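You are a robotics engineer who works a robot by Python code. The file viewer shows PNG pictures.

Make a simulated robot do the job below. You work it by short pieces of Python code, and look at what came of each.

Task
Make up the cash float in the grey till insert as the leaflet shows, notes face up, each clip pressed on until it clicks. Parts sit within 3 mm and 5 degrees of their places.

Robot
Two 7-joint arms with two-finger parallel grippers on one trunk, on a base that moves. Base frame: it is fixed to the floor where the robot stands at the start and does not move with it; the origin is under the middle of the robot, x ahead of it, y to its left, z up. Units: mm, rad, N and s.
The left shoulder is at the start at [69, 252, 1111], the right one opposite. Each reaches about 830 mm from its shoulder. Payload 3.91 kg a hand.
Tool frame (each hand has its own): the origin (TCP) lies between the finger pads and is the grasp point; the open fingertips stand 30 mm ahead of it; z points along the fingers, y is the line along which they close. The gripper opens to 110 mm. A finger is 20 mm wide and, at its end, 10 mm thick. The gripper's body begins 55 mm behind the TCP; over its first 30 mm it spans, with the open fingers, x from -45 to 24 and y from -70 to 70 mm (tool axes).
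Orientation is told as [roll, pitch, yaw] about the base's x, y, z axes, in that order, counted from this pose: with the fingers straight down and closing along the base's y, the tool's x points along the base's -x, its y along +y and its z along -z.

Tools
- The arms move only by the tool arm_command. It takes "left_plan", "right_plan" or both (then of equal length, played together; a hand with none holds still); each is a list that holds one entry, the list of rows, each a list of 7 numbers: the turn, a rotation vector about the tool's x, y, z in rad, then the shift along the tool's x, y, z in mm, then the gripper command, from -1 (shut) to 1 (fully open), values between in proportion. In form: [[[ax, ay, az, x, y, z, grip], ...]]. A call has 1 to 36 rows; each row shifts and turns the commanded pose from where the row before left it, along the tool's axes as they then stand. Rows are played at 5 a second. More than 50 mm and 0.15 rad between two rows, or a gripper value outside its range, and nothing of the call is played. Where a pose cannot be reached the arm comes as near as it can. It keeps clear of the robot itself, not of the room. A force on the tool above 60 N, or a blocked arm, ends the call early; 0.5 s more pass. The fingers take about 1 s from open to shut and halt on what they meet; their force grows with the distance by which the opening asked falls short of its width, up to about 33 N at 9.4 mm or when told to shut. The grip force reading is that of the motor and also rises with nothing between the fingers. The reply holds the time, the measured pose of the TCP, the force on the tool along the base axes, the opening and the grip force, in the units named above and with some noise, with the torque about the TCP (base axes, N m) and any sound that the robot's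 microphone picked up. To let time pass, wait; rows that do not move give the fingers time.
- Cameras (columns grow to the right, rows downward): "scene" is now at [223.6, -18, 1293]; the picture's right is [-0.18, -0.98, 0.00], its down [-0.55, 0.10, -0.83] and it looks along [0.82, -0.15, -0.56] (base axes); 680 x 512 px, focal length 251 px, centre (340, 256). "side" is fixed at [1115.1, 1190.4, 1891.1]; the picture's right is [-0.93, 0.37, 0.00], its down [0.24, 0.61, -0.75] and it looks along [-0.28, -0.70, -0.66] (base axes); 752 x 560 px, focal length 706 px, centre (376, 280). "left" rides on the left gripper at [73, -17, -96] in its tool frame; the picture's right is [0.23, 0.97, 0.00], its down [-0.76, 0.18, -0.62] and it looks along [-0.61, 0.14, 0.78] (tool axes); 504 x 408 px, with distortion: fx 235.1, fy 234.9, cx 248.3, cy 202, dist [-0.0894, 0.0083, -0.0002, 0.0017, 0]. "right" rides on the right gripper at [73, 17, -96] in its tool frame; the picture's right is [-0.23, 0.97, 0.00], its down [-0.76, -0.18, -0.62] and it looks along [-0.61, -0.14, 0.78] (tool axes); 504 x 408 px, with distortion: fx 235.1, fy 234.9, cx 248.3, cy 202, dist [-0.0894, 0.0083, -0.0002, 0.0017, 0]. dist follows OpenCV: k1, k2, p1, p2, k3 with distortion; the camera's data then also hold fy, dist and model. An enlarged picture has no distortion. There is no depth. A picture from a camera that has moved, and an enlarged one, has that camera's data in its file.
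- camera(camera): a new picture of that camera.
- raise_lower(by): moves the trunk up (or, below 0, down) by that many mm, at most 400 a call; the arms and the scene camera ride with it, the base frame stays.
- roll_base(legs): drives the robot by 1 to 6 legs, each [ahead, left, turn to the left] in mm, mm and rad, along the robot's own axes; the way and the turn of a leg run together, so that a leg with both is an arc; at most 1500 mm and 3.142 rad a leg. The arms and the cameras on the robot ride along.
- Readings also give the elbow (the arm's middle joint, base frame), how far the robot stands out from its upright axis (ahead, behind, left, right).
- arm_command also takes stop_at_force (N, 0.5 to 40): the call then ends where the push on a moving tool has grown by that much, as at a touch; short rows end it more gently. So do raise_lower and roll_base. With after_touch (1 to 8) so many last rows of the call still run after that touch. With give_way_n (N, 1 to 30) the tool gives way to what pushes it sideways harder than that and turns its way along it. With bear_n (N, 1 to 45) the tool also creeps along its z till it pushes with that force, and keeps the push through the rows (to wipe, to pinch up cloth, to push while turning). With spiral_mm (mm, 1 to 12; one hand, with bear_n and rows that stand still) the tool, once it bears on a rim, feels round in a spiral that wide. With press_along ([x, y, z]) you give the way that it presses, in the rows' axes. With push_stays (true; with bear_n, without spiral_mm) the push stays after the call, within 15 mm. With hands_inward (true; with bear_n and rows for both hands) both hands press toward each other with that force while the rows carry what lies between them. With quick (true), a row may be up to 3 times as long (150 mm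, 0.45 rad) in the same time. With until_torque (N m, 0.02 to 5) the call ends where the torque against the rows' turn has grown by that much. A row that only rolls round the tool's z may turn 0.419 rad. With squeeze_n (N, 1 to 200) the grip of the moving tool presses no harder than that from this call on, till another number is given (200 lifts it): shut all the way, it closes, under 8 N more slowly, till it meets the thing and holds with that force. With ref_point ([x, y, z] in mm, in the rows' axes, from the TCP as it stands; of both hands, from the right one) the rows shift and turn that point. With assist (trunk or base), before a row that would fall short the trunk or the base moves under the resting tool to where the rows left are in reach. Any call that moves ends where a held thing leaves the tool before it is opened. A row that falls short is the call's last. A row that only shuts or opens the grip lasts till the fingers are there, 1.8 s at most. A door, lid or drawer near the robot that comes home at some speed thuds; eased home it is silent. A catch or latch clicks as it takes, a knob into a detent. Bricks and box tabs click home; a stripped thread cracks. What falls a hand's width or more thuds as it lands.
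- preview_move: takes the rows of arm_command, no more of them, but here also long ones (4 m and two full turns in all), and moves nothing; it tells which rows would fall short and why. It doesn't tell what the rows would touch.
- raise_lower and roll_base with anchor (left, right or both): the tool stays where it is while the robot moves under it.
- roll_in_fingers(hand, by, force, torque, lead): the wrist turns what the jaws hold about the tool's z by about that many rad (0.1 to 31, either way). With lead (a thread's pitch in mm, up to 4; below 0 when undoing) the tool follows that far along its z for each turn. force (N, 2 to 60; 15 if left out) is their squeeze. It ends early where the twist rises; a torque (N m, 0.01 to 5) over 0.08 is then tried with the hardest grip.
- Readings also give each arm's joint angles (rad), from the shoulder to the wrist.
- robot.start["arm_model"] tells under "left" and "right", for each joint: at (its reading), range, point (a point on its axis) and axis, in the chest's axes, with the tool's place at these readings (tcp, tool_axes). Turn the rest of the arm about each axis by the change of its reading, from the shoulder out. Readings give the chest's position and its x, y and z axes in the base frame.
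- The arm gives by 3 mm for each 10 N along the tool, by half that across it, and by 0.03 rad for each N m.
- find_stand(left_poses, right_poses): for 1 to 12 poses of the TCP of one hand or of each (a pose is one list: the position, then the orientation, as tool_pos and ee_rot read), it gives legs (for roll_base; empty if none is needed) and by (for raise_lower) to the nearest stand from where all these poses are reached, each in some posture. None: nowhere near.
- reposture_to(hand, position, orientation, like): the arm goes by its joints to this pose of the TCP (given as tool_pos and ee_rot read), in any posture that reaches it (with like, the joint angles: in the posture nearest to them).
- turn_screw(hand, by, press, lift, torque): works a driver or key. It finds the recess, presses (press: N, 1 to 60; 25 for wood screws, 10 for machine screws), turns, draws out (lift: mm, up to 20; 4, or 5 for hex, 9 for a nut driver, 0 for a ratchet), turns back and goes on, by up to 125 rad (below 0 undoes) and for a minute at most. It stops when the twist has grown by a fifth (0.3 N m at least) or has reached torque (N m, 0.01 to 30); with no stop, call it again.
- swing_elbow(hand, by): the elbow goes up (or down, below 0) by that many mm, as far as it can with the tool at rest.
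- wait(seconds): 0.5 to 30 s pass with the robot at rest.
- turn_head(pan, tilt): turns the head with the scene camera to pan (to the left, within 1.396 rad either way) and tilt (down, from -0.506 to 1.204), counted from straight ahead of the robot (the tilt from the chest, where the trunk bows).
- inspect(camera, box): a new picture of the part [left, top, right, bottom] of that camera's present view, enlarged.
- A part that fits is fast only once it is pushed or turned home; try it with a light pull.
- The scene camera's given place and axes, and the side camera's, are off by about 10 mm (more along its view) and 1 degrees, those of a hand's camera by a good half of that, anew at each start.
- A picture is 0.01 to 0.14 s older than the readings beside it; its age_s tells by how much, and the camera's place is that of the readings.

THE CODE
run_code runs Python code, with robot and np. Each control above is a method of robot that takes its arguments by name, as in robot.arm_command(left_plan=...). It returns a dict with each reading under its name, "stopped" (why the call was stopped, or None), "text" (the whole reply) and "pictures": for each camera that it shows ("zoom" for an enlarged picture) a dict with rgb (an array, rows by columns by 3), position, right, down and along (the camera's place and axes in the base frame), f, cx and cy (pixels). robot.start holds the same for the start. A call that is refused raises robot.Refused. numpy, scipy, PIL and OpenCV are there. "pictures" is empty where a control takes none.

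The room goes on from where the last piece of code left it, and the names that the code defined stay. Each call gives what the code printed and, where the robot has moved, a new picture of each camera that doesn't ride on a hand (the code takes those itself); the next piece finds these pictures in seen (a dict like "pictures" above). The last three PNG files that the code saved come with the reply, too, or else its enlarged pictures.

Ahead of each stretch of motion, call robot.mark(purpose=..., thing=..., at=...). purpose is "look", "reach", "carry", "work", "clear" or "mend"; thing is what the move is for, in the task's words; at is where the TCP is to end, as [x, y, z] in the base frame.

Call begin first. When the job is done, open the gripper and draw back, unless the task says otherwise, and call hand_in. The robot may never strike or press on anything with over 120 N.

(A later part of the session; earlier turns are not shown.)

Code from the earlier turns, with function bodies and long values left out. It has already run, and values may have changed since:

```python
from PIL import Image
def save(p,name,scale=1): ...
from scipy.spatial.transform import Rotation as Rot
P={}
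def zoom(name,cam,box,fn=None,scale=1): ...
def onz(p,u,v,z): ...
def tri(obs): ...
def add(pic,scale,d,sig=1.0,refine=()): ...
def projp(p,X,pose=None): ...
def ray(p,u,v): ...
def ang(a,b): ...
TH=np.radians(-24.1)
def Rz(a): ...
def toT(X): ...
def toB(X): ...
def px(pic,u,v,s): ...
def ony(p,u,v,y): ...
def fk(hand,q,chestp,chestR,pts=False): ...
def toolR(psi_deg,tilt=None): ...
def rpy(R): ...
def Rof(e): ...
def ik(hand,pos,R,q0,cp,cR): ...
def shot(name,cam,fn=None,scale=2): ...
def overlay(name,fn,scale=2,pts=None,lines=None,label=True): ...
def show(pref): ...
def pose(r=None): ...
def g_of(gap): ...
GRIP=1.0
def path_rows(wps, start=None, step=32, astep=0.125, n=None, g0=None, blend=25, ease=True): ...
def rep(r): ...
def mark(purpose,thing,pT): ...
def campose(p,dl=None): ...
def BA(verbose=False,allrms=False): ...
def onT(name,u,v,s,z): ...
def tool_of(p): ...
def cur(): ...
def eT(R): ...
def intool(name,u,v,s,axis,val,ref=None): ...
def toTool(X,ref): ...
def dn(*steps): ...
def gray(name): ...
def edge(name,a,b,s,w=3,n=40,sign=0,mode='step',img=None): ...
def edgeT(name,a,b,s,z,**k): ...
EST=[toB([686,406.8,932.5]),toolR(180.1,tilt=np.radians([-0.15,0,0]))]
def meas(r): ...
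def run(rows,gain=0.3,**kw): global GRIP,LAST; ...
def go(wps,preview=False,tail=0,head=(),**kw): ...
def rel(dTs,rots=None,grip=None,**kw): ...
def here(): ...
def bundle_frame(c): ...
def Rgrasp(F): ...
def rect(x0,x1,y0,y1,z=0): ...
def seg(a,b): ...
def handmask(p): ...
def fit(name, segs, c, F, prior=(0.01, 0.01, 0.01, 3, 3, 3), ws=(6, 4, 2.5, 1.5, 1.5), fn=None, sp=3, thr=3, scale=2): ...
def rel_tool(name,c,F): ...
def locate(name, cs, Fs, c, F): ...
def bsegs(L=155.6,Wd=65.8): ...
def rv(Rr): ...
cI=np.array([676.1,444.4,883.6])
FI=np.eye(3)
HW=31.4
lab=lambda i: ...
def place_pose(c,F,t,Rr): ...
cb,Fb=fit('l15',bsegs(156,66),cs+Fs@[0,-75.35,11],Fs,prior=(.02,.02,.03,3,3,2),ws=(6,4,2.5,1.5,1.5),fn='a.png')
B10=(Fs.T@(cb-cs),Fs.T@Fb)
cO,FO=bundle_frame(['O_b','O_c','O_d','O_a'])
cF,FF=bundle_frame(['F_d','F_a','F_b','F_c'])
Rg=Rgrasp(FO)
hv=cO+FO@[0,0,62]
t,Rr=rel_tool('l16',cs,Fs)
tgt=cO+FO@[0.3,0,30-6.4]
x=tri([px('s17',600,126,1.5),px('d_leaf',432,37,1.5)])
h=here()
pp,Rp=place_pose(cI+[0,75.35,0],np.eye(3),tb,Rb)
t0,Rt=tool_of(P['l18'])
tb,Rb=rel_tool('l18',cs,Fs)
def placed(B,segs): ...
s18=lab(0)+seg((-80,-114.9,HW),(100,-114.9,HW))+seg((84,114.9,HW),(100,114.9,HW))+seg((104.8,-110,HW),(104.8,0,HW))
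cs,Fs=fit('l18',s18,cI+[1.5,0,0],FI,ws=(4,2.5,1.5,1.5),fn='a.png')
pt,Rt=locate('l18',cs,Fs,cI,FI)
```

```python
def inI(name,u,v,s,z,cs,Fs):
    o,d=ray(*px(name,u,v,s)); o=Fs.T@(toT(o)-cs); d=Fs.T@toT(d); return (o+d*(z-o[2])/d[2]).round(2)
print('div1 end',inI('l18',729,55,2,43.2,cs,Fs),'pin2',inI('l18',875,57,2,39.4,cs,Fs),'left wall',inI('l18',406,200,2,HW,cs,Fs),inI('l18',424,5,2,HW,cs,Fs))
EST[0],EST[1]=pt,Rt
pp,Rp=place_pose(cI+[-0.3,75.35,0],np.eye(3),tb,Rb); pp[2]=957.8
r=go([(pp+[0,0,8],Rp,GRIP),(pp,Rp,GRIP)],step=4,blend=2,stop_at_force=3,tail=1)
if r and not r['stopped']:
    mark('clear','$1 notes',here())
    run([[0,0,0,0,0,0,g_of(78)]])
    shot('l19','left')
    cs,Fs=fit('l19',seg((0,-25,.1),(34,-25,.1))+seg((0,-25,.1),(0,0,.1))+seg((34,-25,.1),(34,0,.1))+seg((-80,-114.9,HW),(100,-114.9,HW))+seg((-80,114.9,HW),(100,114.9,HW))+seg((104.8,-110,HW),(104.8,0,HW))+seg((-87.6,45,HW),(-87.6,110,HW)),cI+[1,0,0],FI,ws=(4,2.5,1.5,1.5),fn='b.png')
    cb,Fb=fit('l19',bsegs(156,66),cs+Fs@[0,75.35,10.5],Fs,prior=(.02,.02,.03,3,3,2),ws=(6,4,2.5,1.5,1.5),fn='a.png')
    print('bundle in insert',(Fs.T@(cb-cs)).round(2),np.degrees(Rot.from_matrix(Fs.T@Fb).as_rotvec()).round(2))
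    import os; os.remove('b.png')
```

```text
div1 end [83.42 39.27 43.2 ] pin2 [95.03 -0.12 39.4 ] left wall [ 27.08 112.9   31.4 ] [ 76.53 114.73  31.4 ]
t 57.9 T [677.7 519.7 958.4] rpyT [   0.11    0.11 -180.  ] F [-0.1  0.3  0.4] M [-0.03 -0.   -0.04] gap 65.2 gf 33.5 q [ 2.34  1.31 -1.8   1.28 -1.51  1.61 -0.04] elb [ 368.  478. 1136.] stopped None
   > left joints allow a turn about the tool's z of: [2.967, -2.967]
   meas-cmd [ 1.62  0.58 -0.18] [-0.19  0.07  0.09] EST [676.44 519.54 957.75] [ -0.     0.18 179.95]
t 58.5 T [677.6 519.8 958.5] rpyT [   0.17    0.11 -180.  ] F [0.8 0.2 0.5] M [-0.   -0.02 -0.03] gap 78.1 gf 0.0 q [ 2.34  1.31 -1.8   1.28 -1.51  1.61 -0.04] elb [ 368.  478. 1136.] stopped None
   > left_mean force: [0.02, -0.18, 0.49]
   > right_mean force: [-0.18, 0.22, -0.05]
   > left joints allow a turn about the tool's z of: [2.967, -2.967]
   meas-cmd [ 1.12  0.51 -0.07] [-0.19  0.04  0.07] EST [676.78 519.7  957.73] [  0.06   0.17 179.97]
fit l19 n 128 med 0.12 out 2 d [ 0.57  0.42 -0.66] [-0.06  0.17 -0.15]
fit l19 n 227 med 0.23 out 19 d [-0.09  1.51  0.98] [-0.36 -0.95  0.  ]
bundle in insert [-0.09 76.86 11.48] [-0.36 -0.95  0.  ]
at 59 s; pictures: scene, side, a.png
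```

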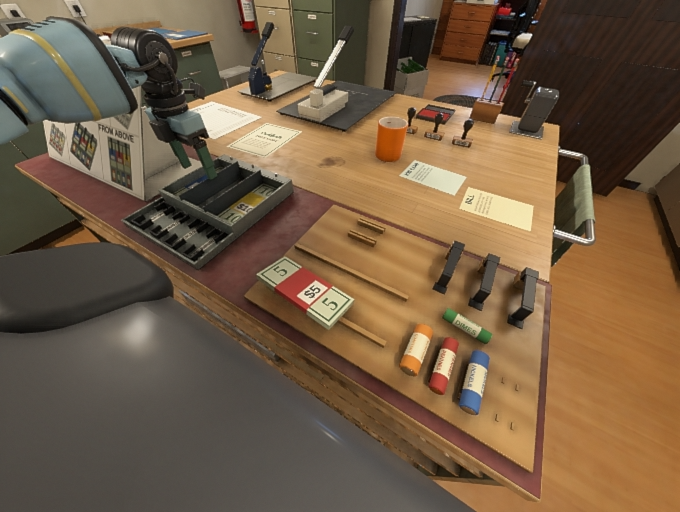

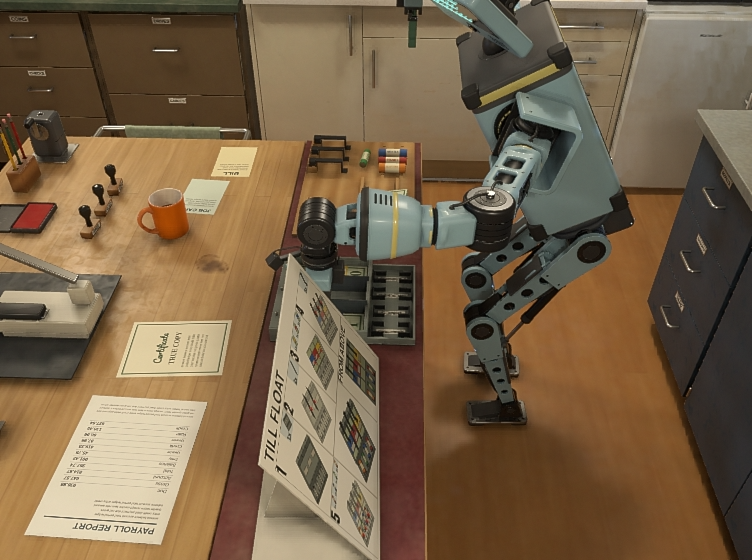

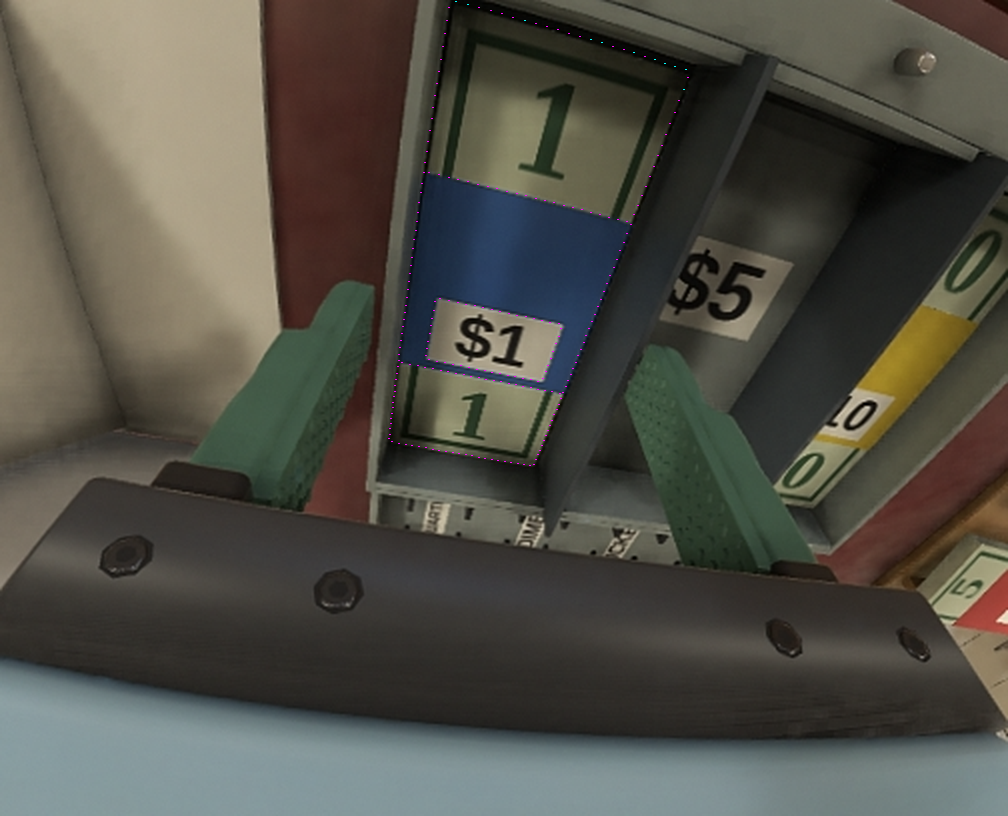

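```python
sg_=[s for i,s in enumerate(bsegs(156,66)) if i!=1]
cb,Fb=fit('l19',sg_,cs+Fs@[0,76,10.5],Fs,prior=(.01,.01,.03,3,3,2),ws=(3,2,1.5,1.5))
print('bundle in insert',(Fs.T@(cb-cs)).round(2),np.degrees(Rot.from_matrix(Fs.T@Fb).as_rotvec()).round(2)); B1=(Fs.T@(cb-cs),Fs.T@Fb)
print('div1 end',inI('l19',767,57,2,43.2,cs,Fs),'div1 near',inI('l19',551,536,2,43.2,cs,Fs),'pin2',inI('l19',926,62,2,39.4,cs,Fs))
pt,Rt=locate('l19',cs,Fs,cI,FI); print(toT(pt),eT(Rt)); EST[0],EST[1]=pt,Rt
h=here(); Rg=Rgrasp(FF); hv=cF+FF@[0,0,62]
w=[(h+[0,-5,22],EST[1],g_of(78)),([665,440,985],toolR(182),g_of(78)),((hv+[5,40,16]),Rg,g_of(76)),(hv,Rg,g_of(76))]
go(w,blend=20,preview=True)
go(w+[(cF+FF@[0,0,23.5],Rg,g_of(74))],blend=20,preview=True)
```

```text
fit l19 n 215 med 0.24 out 8 d [0.06 0.87 1.21] [-0.21 -0.99 -0.01]
bundle in insert [ 0.06 76.87 11.71] [-0.21 -0.99 -0.01]
div1 end [83.24 39.16 43.2 ] div1 near [-84.39  36.39  43.2 ] pin2 [95.   -0.14 39.4 ]
[675.51647348 519.82215805 957.59818417] [   0.14    0.33 -179.8 ]
18 NOT MOVED: every row is in reach
19 NOT MOVED: every row is in reach
at 59 s; pictures: scene, side
```

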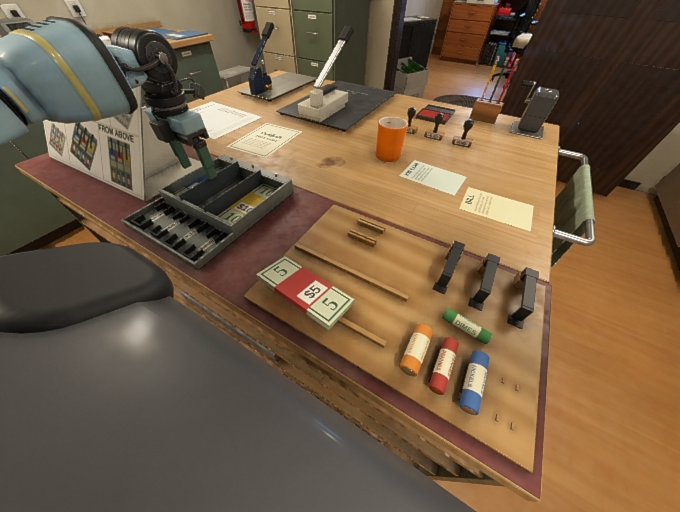

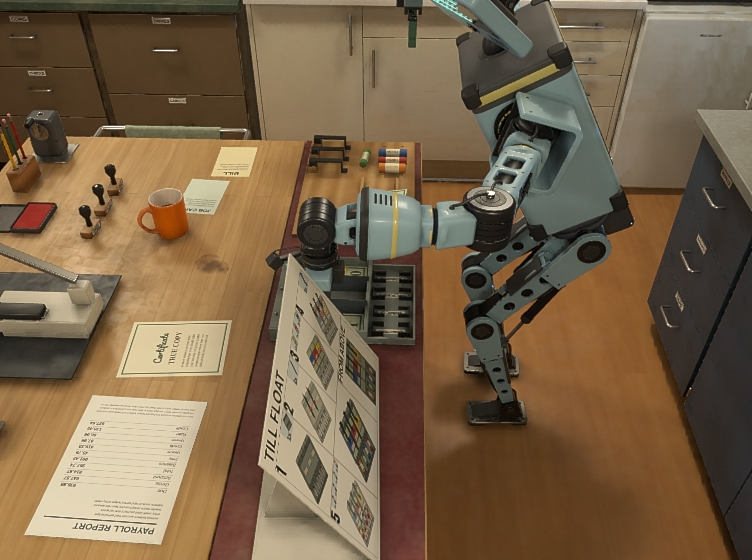

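```python
shot('l20','left')
p=zoom('l20a','left',[170,0,400,275]); im=np.clip((np.asarray(p['rgb'])/255.)**0.6*280,0,255).astype(np.uint8); Image.fromarray(im).resize((1260,1020),Image.LANCZOS).save('a.png')
cb,Fb=fit('l20',sg_,cs+Fs@[0,76,10.5],Fs,prior=(.01,.01,.03,3,3,2),ws=(3,2,1.5,1.5))
print('bundle in insert',(Fs.T@(cb-cs)).round(2),np.degrees(Rot.from_matrix(Fs.T@Fb).as_rotvec()).round(2))
cb,Fb=fit('l20a',bsegs(156,66),cs+Fs@[0,76,10.5],Fs,prior=(.01,.01,.03,3,3,2),ws=(3,2,1.5,1.5))
print('bundle in insert',(Fs.T@(cb-cs)).round(2),np.degrees(Rot.from_matrix(Fs.T@Fb).as_rotvec()).round(2))
```

```text
fit l20 n 215 med 0.24 out 8 d [0.06 0.88 1.21] [-0.21 -1.   -0.02]
bundle in insert [ 0.06 76.88 11.71] [-0.21 -1.   -0.02]
fit l20a n 235 med 0.13 out 4 d [-0.6  -0.02 -0.31] [ 0.04 -0.32 -0.15]
bundle in insert [-0.6  75.98 10.19] [ 0.04 -0.32 -0.15]
at 59 s; pictures: a.png
```

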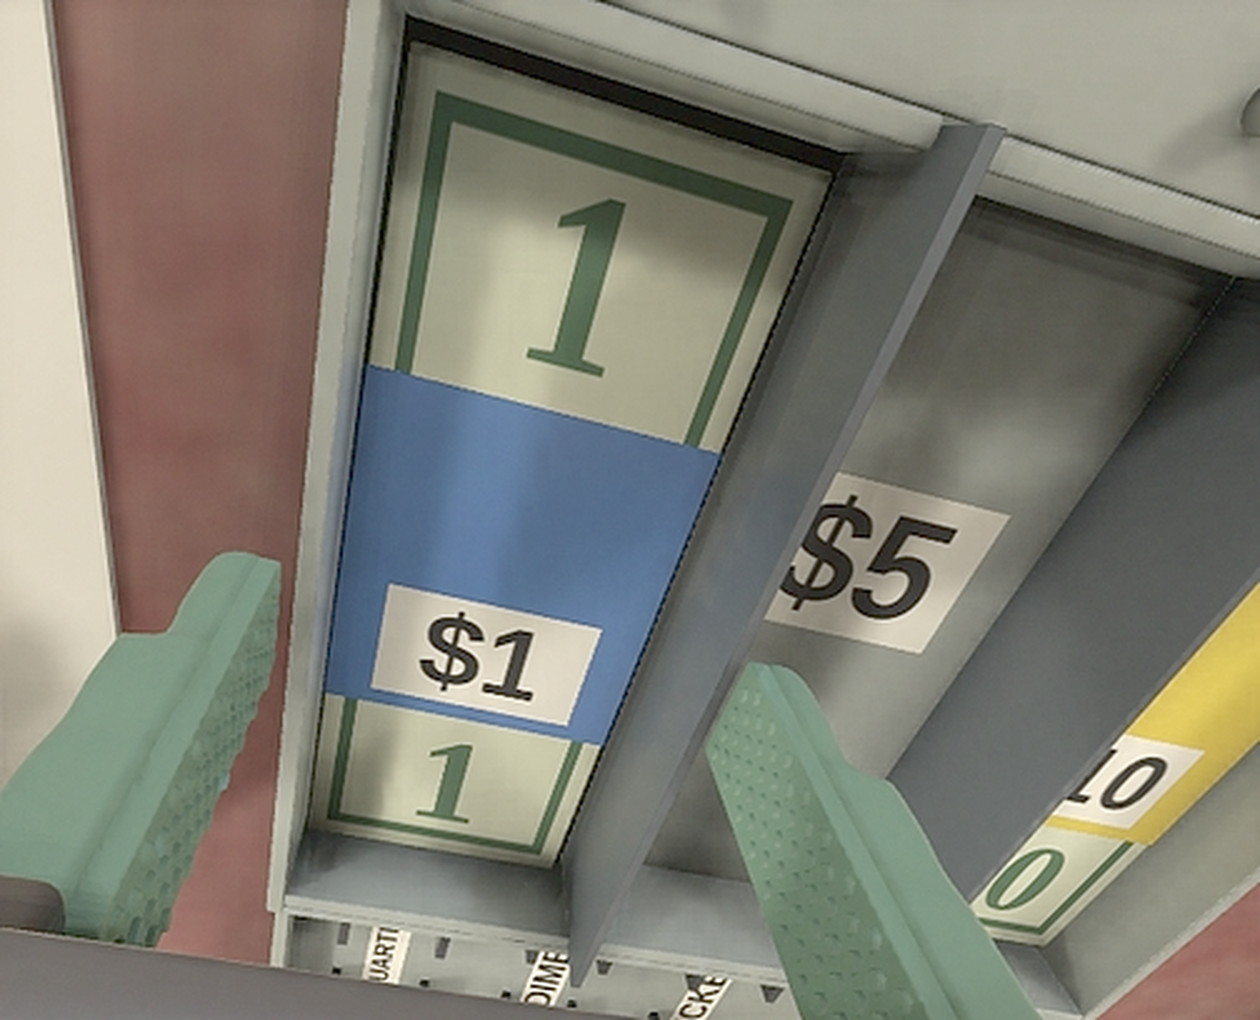

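```python
B1=(Fs.T@(cb-cs),Fs.T@Fb)
mark('reach','$5 notes',cF+FF@[0,0,24])
go(w,blend=20,tail=1)
shot('l21','left')
cs,Fs=fit('l21',bsegs(156,66),cF,FF,prior=(.02,.02,.02,3,3,3),ws=(6,4,2.5,1.5,1.5),fn='a.png'); t,Rr=rel_tool('l21',cs,Fs); print('bundle in tool',t.round(2),rv(Rr))
```

```text
t 62.6 T [565.4 127.4 966.2] rpyT [-11.8   -1.09 -95.99] F [0.  0.2 0.1] M [ 0.02  0.01 -0.02] gap 76.2 gf 0.1 q [ 2.37  0.91 -1.79  2.18 -1.22  1.55  2.7 ] elb [ 479.  413. 1177.] stopped None
   > left joints allow a turn about the tool's z of: [5.76, -0.349]
   meas-cmd [ 0.31 -0.08 -1.33] [ 0.09  0.27 -0.24] EST [565.29 127.67 966.24] [-11.53  -1.08 -95.82]
fit l21 n 235 med 0.13 out 1 d [ 1.13 -0.86 -0.87] [ 0.14  0.05 -0.14]
bundle in tool [ 0.72  0.23 60.77] [-0.06 -0.21 -0.05]
at 63 s; pictures: scene, side, a.png
```

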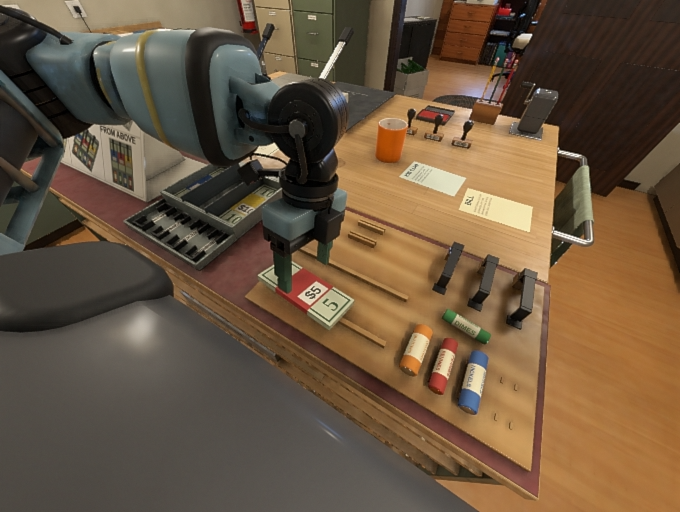

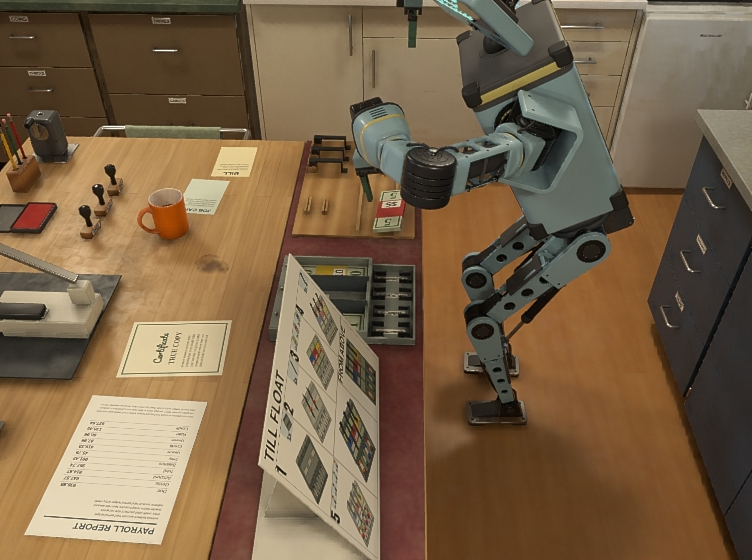

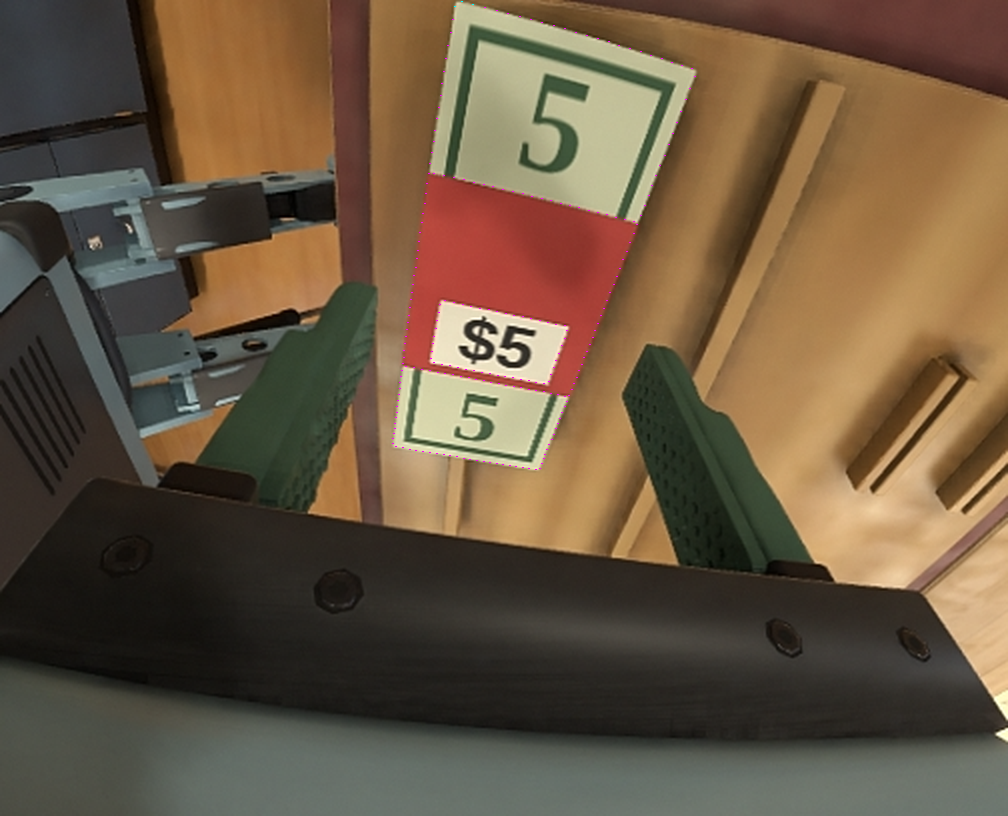

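```python
pt,Rt=locate('l21',cs,Fs,cF,FF); EST[0],EST[1]=pt,Rt
tgt=cF+FF@[0.3,0,30-6.5]
go([(tgt+FF@[0,0,10],Rg,g_of(74)),(tgt,Rg,g_of(73))],step=9,blend=5,tail=1)
r=run([[0,0,0,0,0,0,g_of(45)]])
shot('l22','left'); t0,Rt=tool_of(P['l22'])
cs,Fs=fit('l22',bsegs(156,66),toT(t0+Rt@[0,0,23.5]),Rz(TH).T@Rt@np.diag([1,-1,-1]),prior=(.02,.02,.02,3,3,3),ws=(4,2.5,1.5,1.5)); tb,Rb=rel_tool('l22',cs,Fs); print('bundle in tool',tb.round(2),rv(Rb))
assert 63<r['left_finger_gap']<67 and tb[2]<25.5
h=here(); pp,Rp=place_pose(cI+[0,0,0],np.eye(3),tb,Rb); pp[2]=975
mark('carry','$5 notes',[pp[0],pp[1],958])
go([(h+FF@[0,0,20]+[0,0,22],EST[1],GRIP),(pp+[-8,-30,12],Rp,GRIP),(pp,Rp,GRIP)],blend=20,tail=1)
shot('l23','left'); t0,Rt=tool_of(P['l23'])
cs,Fs=fit('l23',bsegs(156,66),toT(t0+Rt@tb),Rz(TH).T@Rt@Rb,ws=(3,2,1.5,1.5)); tb,Rb=rel_tool('l23',cs,Fs); print('bundle in tool',tb.round(2),rv(Rb))
s23=seg((-80,-114.9,HW),(100,-114.9,HW))+seg((-80,114.9,HW),(90,114.9,HW))+seg((104.8,-110,HW),(104.8,-40,HW))+seg((-87.6,70,HW),(-87.6,110,HW))+placed(B1,rect(-31,-5,-23,23,.6)+seg((35,-33,.3),(35,33,.3))+seg((-35,-33,.3),(-35,33,.3)))+placed(B10,seg((35,-33,.3),(35,0,.3)))
cs,Fs=fit('l23',s23,cI+[1.5,0,0],FI,ws=(4,2.5,1.5,1.5),fn='a.png')
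pt,Rt=locate('l23',cs,Fs,cI,FI); print(toT(pt).round(2),eT(Rt))
print('bundle centre in insert',(toT(pt+Rt@tb)-cI).round(2),np.degrees(Rot.from_matrix(Rz(TH).T@Rt@Rb).as_rotvec()).round(2))
```

```text
t 64.5 T [557.7 128.4 930. ] rpyT [-11.8   -1.2  -95.99] F [ 0.8 -0.2  0.5] M [-0.02  0.01  0.02] gap 73.4 gf 0.0 q [ 2.3   0.92 -1.83  2.22 -1.31  1.49  2.72] elb [ 480.  410. 1158.] stopped None
   > left joints allow a turn about the tool's z of: [5.76, -0.349]
   meas-cmd [1.35 0.53 0.69] [-0.04  0.27 -0.28] EST [557.96 128.2  929.11] [-11.53  -1.11 -95.83]
t 65.1 T [557.8 128.4 930. ] rpyT [-11.8   -1.2  -95.99] F [-1.1  0.7  0.4] M [-0.06 -0.02  0.03] gap 65.1 gf 32.9 q [ 2.3   0.92 -1.83  2.22 -1.31  1.49  2.72] elb [ 480.  410. 1158.] stopped None
   > left_mean force: [0.23, -0.19, 0.11]
   > right_mean force: [-0.13, 0.17, -0.13]
   > left joints allow a turn about the tool's z of: [5.76, -0.349]
   meas-cmd [1.07 0.35 0.49] [-0.03  0.18 -0.2 ] EST [558.28 128.31 929.26] [-11.58  -1.13 -95.89]
fit l22 n 182 med 0.13 out 7 d [-0.13  0.32 -0.58] [0.11 0.1  0.14]
bundle in tool [-0.13 -0.32 24.08] [ 0.11 -0.1  -0.14]
t 68.8 T [675.8 444.1 975.2] rpyT [  0.06  -0.06 179.83] F [ 0.4 -0.6 -1. ] M [ 0.01 -0.01  0.01] gap 65.1 gf 32.4 q [ 2.35  1.32 -1.75  1.52 -1.5   1.66  0.21] elb [ 371.  480. 1138.] stopped None
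   > left joints allow a turn about the tool's z of: [3.142, -2.793]
   meas-cmd [-0.3   0.37 -0.41] [0.09 0.16 0.02] EST [676.1  444.23 974.88] [  0.09   0.05 179.87]
fit l23 n 181 med 0.13 out 4 d [0.04 0.05 0.04] [-0.06 -0.01 -0.04]
bundle in tool [-0.09 -0.37 24.04] [ 0.05 -0.09 -0.1 ]
fit l23 n 178 med 0.11 out 1 d [ 0.05  0.3  -0.37] [ 0.07  0.07 -0.24]
[674.32 444.73 974.34] [   0.06    0.01 -179.83]
bundle centre in insert [-1.87  0.68 66.7 ] [-0.01  0.08  0.27]
at 69 s; pictures: scene, side, a.png
```

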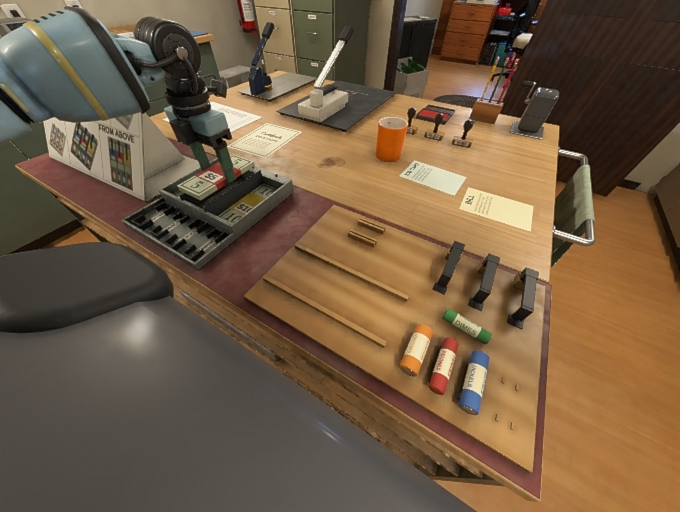

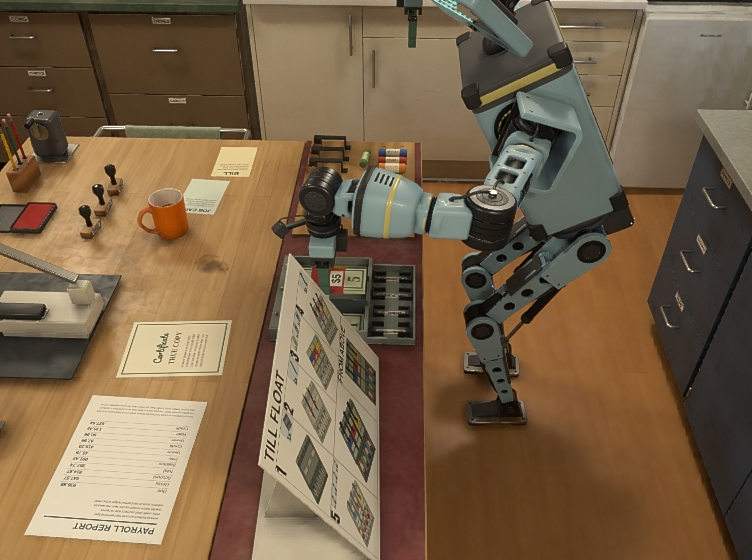

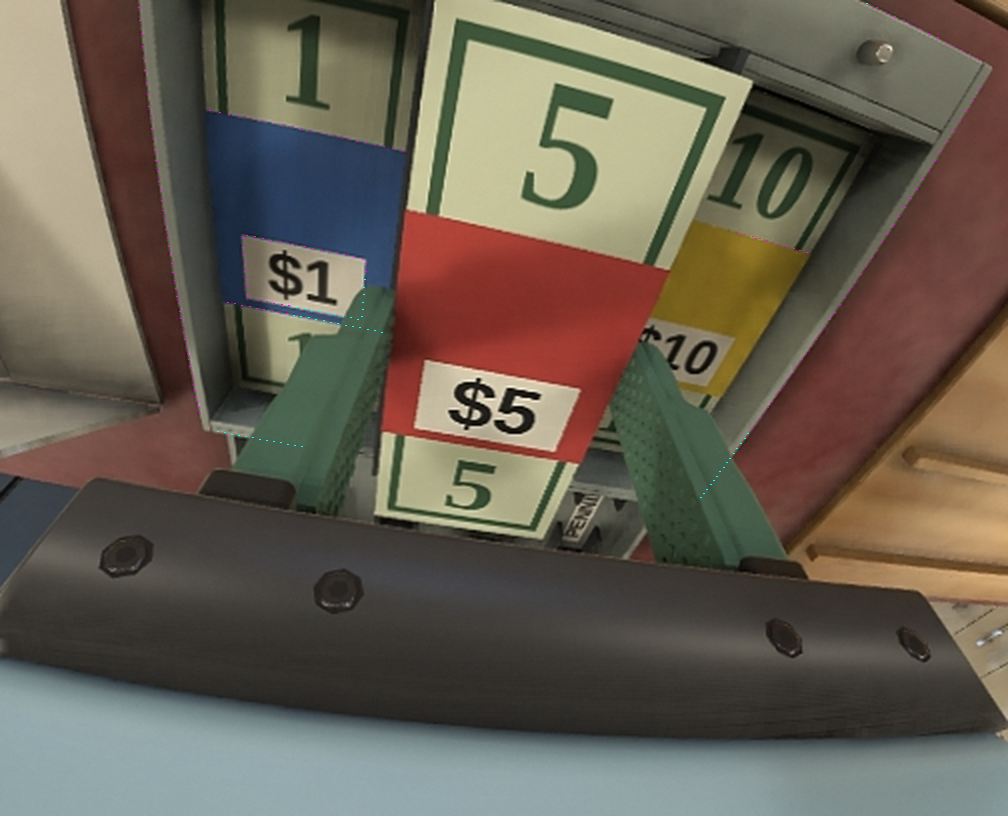

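```python
EST[0],EST[1]=pt,Rt
pp,Rp=place_pose(cI+[0,0,0],np.eye(3),tb,Rb); pp[2]=957.8
r=go([(pp+[0,0,9],Rp,GRIP),(pp,Rp,GRIP)],step=4,blend=2,stop_at_force=3,tail=1)
if r and not r['stopped']:
    mark('clear','$5 notes',here())
    run([[0,0,0,0,0,0,g_of(76)]])
    shot('l24','left')
    cs,Fs=fit('l24',s23,cI+[1,0,0],FI,ws=(4,2.5,1.5,1.5))
    zoom('l24a','left',[170,0,400,275])
    cb,Fb=fit('l24a',bsegs(156,66),cs+Fs@[0,0,10.3],Fs,prior=(.01,.01,.03,3,3,2),ws=(5,3,2,1.5,1.5),fn='a.png')
    print('bundle in insert',(Fs.T@(cb-cs)).round(2),np.degrees(Rot.from_matrix(Fs.T@Fb).as_rotvec()).round(2)); B5=(Fs.T@(cb-cs),Fs.T@Fb)
    zoom('s24','scene',[425,228,555,338],'b.png',1.5)
```

```text
t 70.5 T [677.  444.3 958.6] rpyT [  0.11  -0.06 179.54] F [ 0.9 -0.1 -0.3] M [-0.03  0.01 -0.02] gap 65.1 gf 32.9 q [ 2.31  1.32 -1.76  1.52 -1.51  1.62  0.2 ] elb [ 370.  476. 1133.] stopped None
   > left joints allow a turn about the tool's z of: [3.142, -2.793]
   meas-cmd [1.75 0.7  0.93] [-0.1   0.12 -0.42] EST [676.68 444.26 958.08] [  0.08   0.06 179.77]
t 71.1 T [677.  444.4 958.4] rpyT [  0.11   0.06 179.54] F [ 0.3 -0.1  0. ] M [ 0.   -0.01 -0.04] gap 76.0 gf 0.0 q [ 2.31  1.32 -1.76  1.52 -1.51  1.62  0.2 ] elb [ 370.  476. 1133.] stopped None
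   > left_mean force: [0.25, 0.12, -0.64]
   > right_mean force: [-0.28, -0.29, -0.2]
   > left joints allow a turn about the tool's z of: [3.142, -2.793]
   meas-cmd [1.17 0.62 0.44] [-0.07  0.02 -0.3 ] EST [677.03 444.45 958.21] [  0.11   0.05 179.69]
fit l24 n 155 med 0.11 out 6 d [1.46 0.81 0.44] [-0.12  0.04 -0.29]
fit l24a n 238 med 0.13 out 7 d [-0.    0.28 -0.25] [-0.01 -0.09 -0.3 ]
bundle in insert [-0.    0.28 10.05] [-0.01 -0.09 -0.3 ]
at 71 s; pictures: scene, side, a.png, b.png
```

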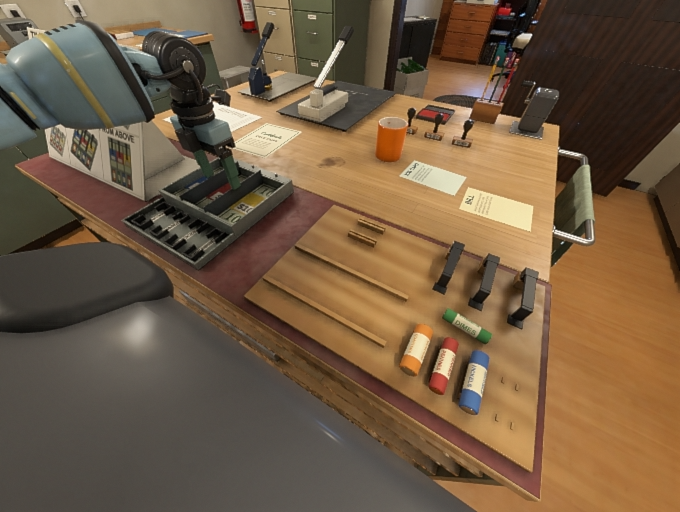

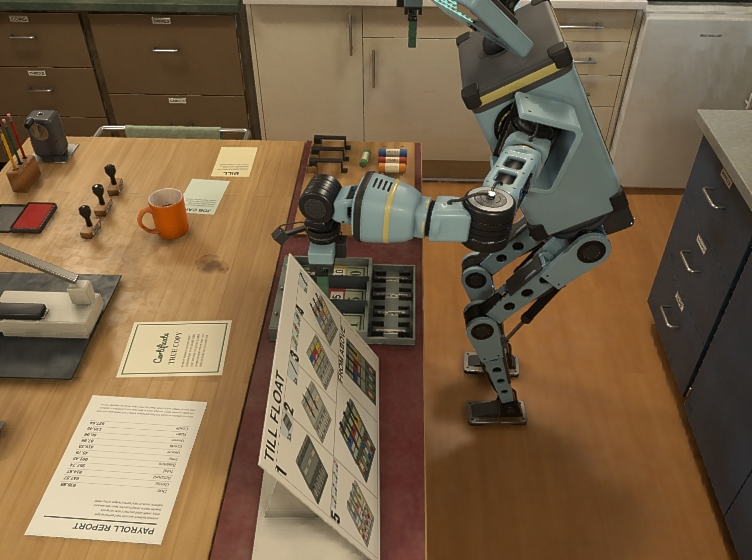

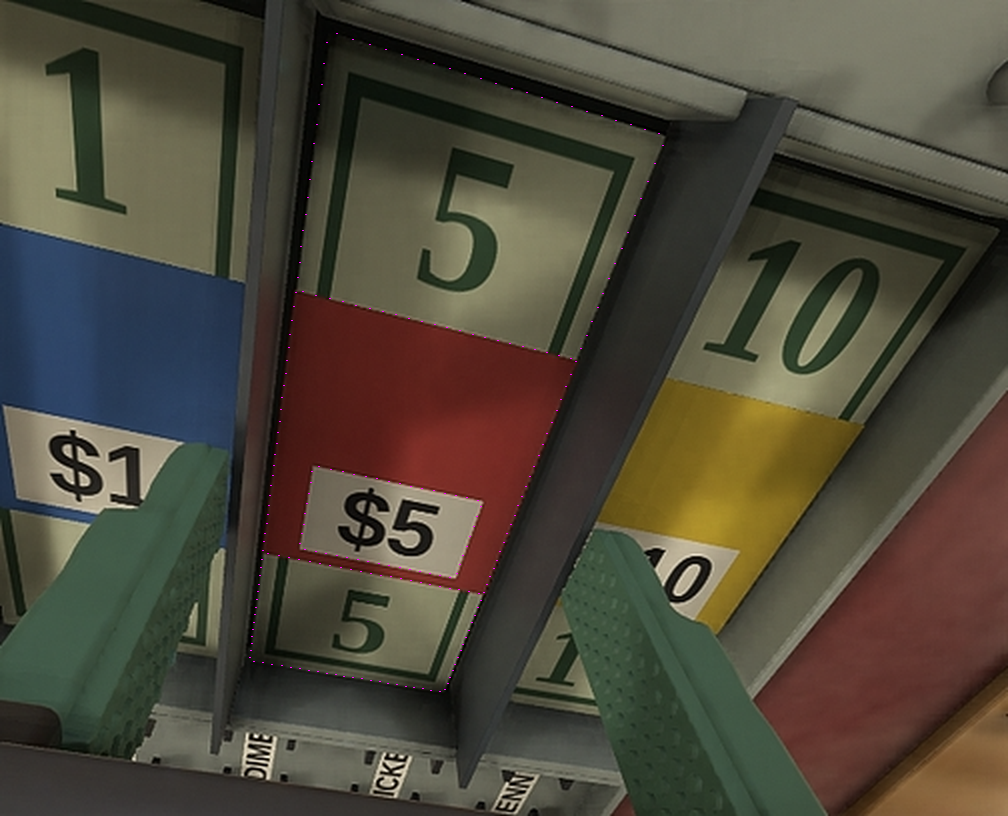

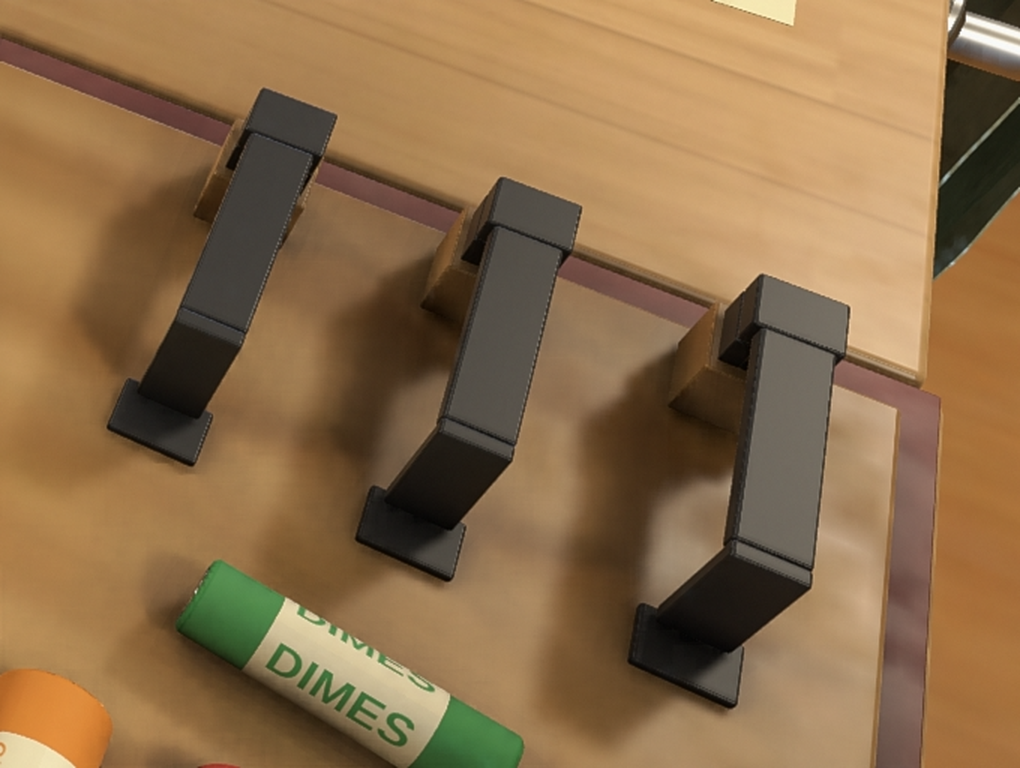

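```python
pt,Rt=locate('l24',cs,Fs,cI,FI); EST[0],EST[1]=pt,Rt; print(here())
def T3(*o): x=tri([px(*a) for a in o]); return toT(x[0]).round(1),x[1]
print('C1 head nl',T3(('d_clip',292,464,1.5),('s24',244,128,1.5),('s_clip',180,151,1.5)))
print('C1 head nr',T3(('d_clip',298,415,1.5),('s24',320,155,1.5),('s_clip',258,162,1.5)))
print('C1 head fl',T3(('d_clip',195,461,1.5),('s24',263,88,1.5),('s_clip',177,118,1.5)))
print('C1 head fr',T3(('d_clip',205,414,1.5),('s24',337,115,1.5),('s_clip',251,127,1.5)))
print('C1 head bottom nl',T3(('d_clip',292,538,1.5),('s_clip',169,197,1.5)))
print('C3 head nl',T3(('d_clip',357,146,1.5),('s24',755,320,1.5),('s_clip',663,220,1.5)),'bottom',T3(('d_clip',357,215,1.5),('s24',719,358,1.5),('s_clip',646,263,1.5)))
print('C1 arm end l',T3(('d_clip',673,471,1.5),('s24',176,319,1.5),('s_clip',216,319,1.5)),'r',T3(('d_clip',677,429,1.5),('s24',242,346,1.5),('s_clip',287,328,1.5)))
print('C3 arm end l',T3(('d_clip',719,148,1.5),('s24',730,555,1.5),('s_clip',763,400,1.5)),'r',T3(('d_clip',723,111,1.5),('s24',810,586,1.5),('s_clip',831,406,1.5)))
print('block C1 top nl',T3(('d_clip',312,546,1.5),('s_clip',160,200,1.5)))
show(('C',))
h=here()
for tgt in ([763,-66,935],[763,-187,935],[763,-187,985],[771,520,945],[771,520,985]):
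    go([(h+[0,0,25],toolR(180),GRIP),(np.array(tgt),toolR(180),GRIP)],preview=True)
```

```text
[676.22523617 444.44097723 958.21253402]
C1 head nl (array([753.7, -56.3, 921.6]), [0.0, 0.2, 0.2])
C1 head nr (array([754.8, -75.9, 920.7]), [0.3, 0.4, 0.4])
C1 head fl (array([771.8, -57.3, 920.8]), [0.4, 0.2, 0.3])
C1 head fr (array([772.4, -76.5, 920.1]), [0.3, 0.2, 0.4])
C1 head bottom nl (array([754.7, -57. , 905.4]), [0.2, 0.2])
C3 head nl (array([ 753.8, -176.4,  920.8]), [0.3, 1.0, 0.8]) bottom (array([ 754.6, -177. ,  905.3]), [0.3, 0.3, 0.1])
C1 arm end l (array([683. , -58.2, 921.1]), [0.6, 0.9, 0.6]) r (array([683.5, -74.1, 920.8]), [0.7, 0.6, 0.1])
C3 arm end l (array([ 682.9, -179. ,  920.7]), [0.3, 0.4, 0.4]) r (array([ 683.4, -193.7,  921. ]), [0.7, 0.3, 0.4])
block C1 top nl (array([750.7, -53.8, 906.2]), [0.6, 0.6])
C1_hfl [771.6 -57.2 921. ]; C1_hfr [772.2 -76.2 920.1]; C1_tl [671.4 -55.6 888.4]; C1_tr [671.5 -77.2 888.7]; C2_hfl [ 771.6 -117.4  920.6]; C2_hfr [ 772.1 -136.6  920. ]; C2_tl [ 671.  -115.5  888.8]; C2_tr [ 671.4 -137.3  888.6]; C3_hfl [ 771.8 -177.7  920.1]; C3_hfr [ 772.  -196.9  919.9]; C3_tl [ 670.8 -175.3  888.6]; C3_tr [ 671.1 -197.   888.8]; 
19 NOT MOVED: every row is in reach
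23 NOT MOVED: every row is in reach
23 NOT MOVED: every row is in reach
7 NOT MOVED: every row is in reach
7 NOT MOVED: every row is in reach
at 71 s; pictures: scene, side
```

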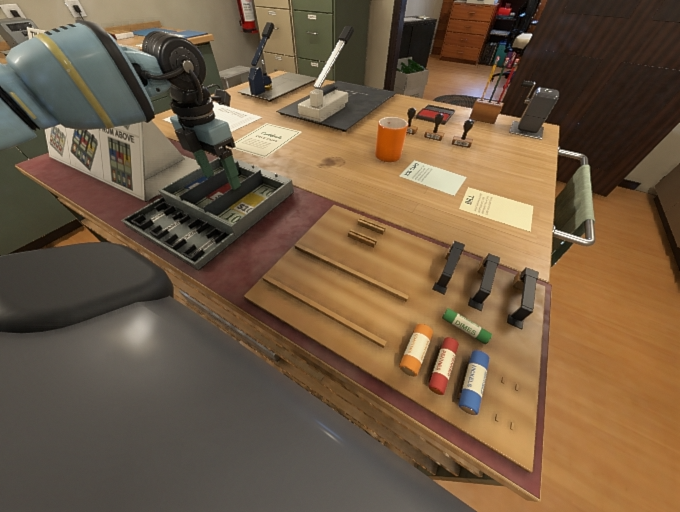

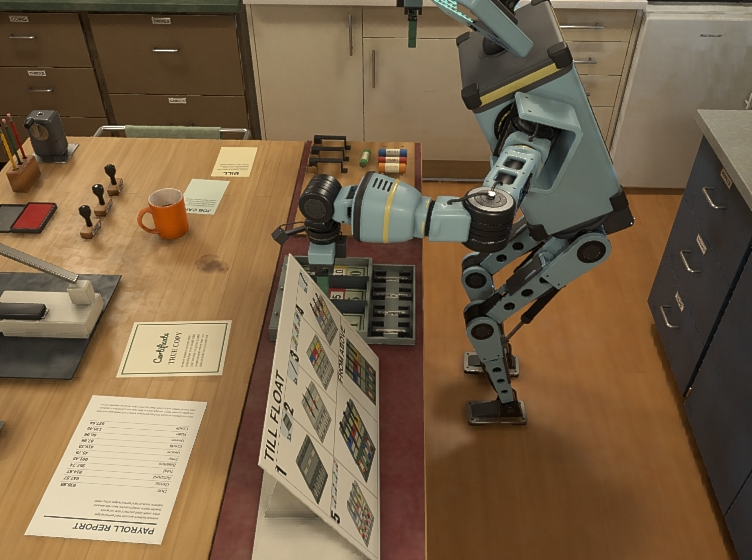

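```python
cC=[np.array([763.1,v,920.6]) for v in(-66.5,-126.8,-187.0)]
def csegs(): return rect(-9,9,-10,10)+seg((-80,8,0),(-11,8,0))+seg((-80,-8,0),(-11,-8,0))
mark('reach','clip',cC[0]+[0,0,18])
h=here()
go([(h+[0,0,25],toolR(180),GRIP),(cC[0]+[-5,40,62],toolR(180),g_of(36)),(cC[0]+[0,0,48],toolR(180),g_of(36))],blend=20,tail=1)
zoom('l25a','left',[190,100,330,260],'a.png',2)
```

```text
t 75.5 T [763.5 -66.3 973.7] rpyT [   0.29   -0.11 -180.  ] F [ 0.2  0.5 -0.1] M [-0.03 -0.01 -0.03] gap 36.2 gf 0.1 q [ 2.27  0.16 -1.71  1.23 -1.35  1.53  1.06] elb [ 588.  186. 1168.] stopped None
   > left joints allow a turn about the tool's z of: [4.014, -1.92]
   meas-cmd [ 0.18 -0.04  4.07] [-0.26  0.12  0.01] EST [763.28 -66.54 972.67] [   0.26   -0.12 -179.99]
at 76 s; pictures: scene, side, a.png
```

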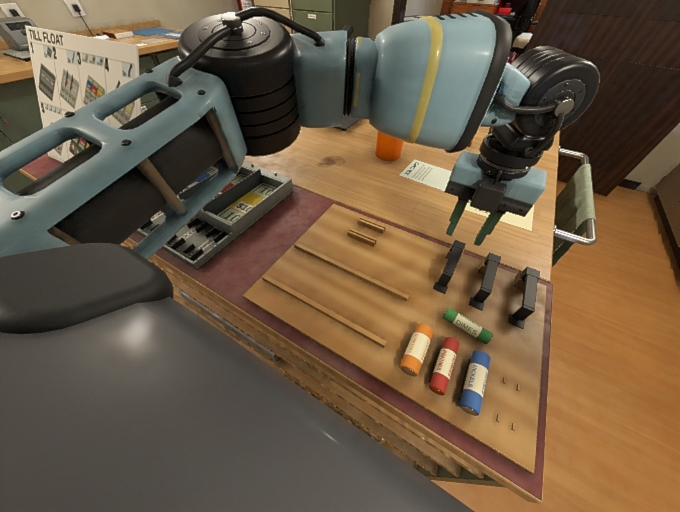

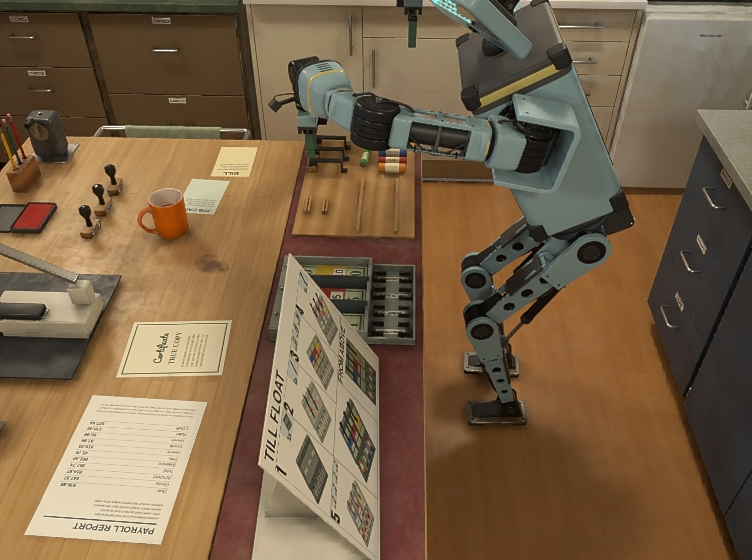

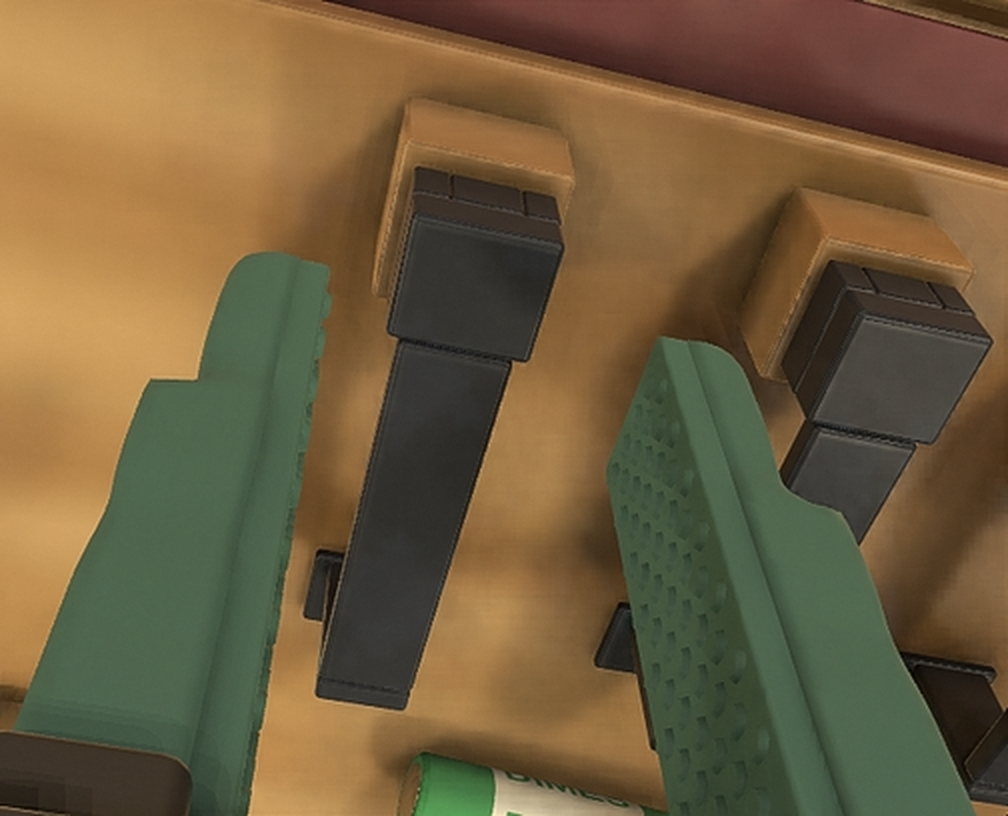

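```python
for uv in [(415,213),(564,243),(529,362),(387,334),(316,696),(406,710),(400,341),(512,363)]: print(onT('l25a',*uv,2,920.6),end=' ')
print(); print(onT('l25a',415,167,2,905),onT('l25a',555,196,2,905),onT('l25a',453,174,2,905),onT('l25a',523,189,2,905))
def csegs(): return seg((-9,-10,-.3),(9,-10,-.3))+seg((-9,10,-.3),(9,10,-.3))+seg((9,-10,-16),(9,10,-16))+seg((-78,8,-.3),(-11,8,-.3))+seg((-78,-8,-.3),(-11,-8,-.3))+seg((-80.3,-7,-.3),(-80.3,7,-.3))
cs,Fs=fit('l25a',csegs(),cC[0]+[1,0,0],np.eye(3),prior=(.003,.003,.02,3,3,1),ws=(8,4,2.5,1.5),fn='a.png',sp=1)
print(cs,rel_tool('l25a',cs,Fs)[0])
```

```text
[772.7  -57.22 920.6 ] [773.02 -76.52 920.6 ] [755.27 -76.86 920.6 ] [755.16 -57.16 920.6 ] [683.9  -59.05 920.6 ] [683.91 -74.76 920.6 ] [754.51 -59.07 920.6 ] [754.6  -74.64 920.6 ] 
[772.45 -57.01 905.  ] [772.76 -76.66 905.  ] [772.65 -62.25 905.  ] [772.74 -72.1  905.  ]
fit l25a n 203 med 0.12 out 15 d [-0.49 -0.28  0.16] [-0.02 -0.08 -0.13]
[763.61331401 -66.78012792 920.76255569] [ 0.70399811 -0.20186363 50.8747545 ]
at 76 s; pictures: a.png
```

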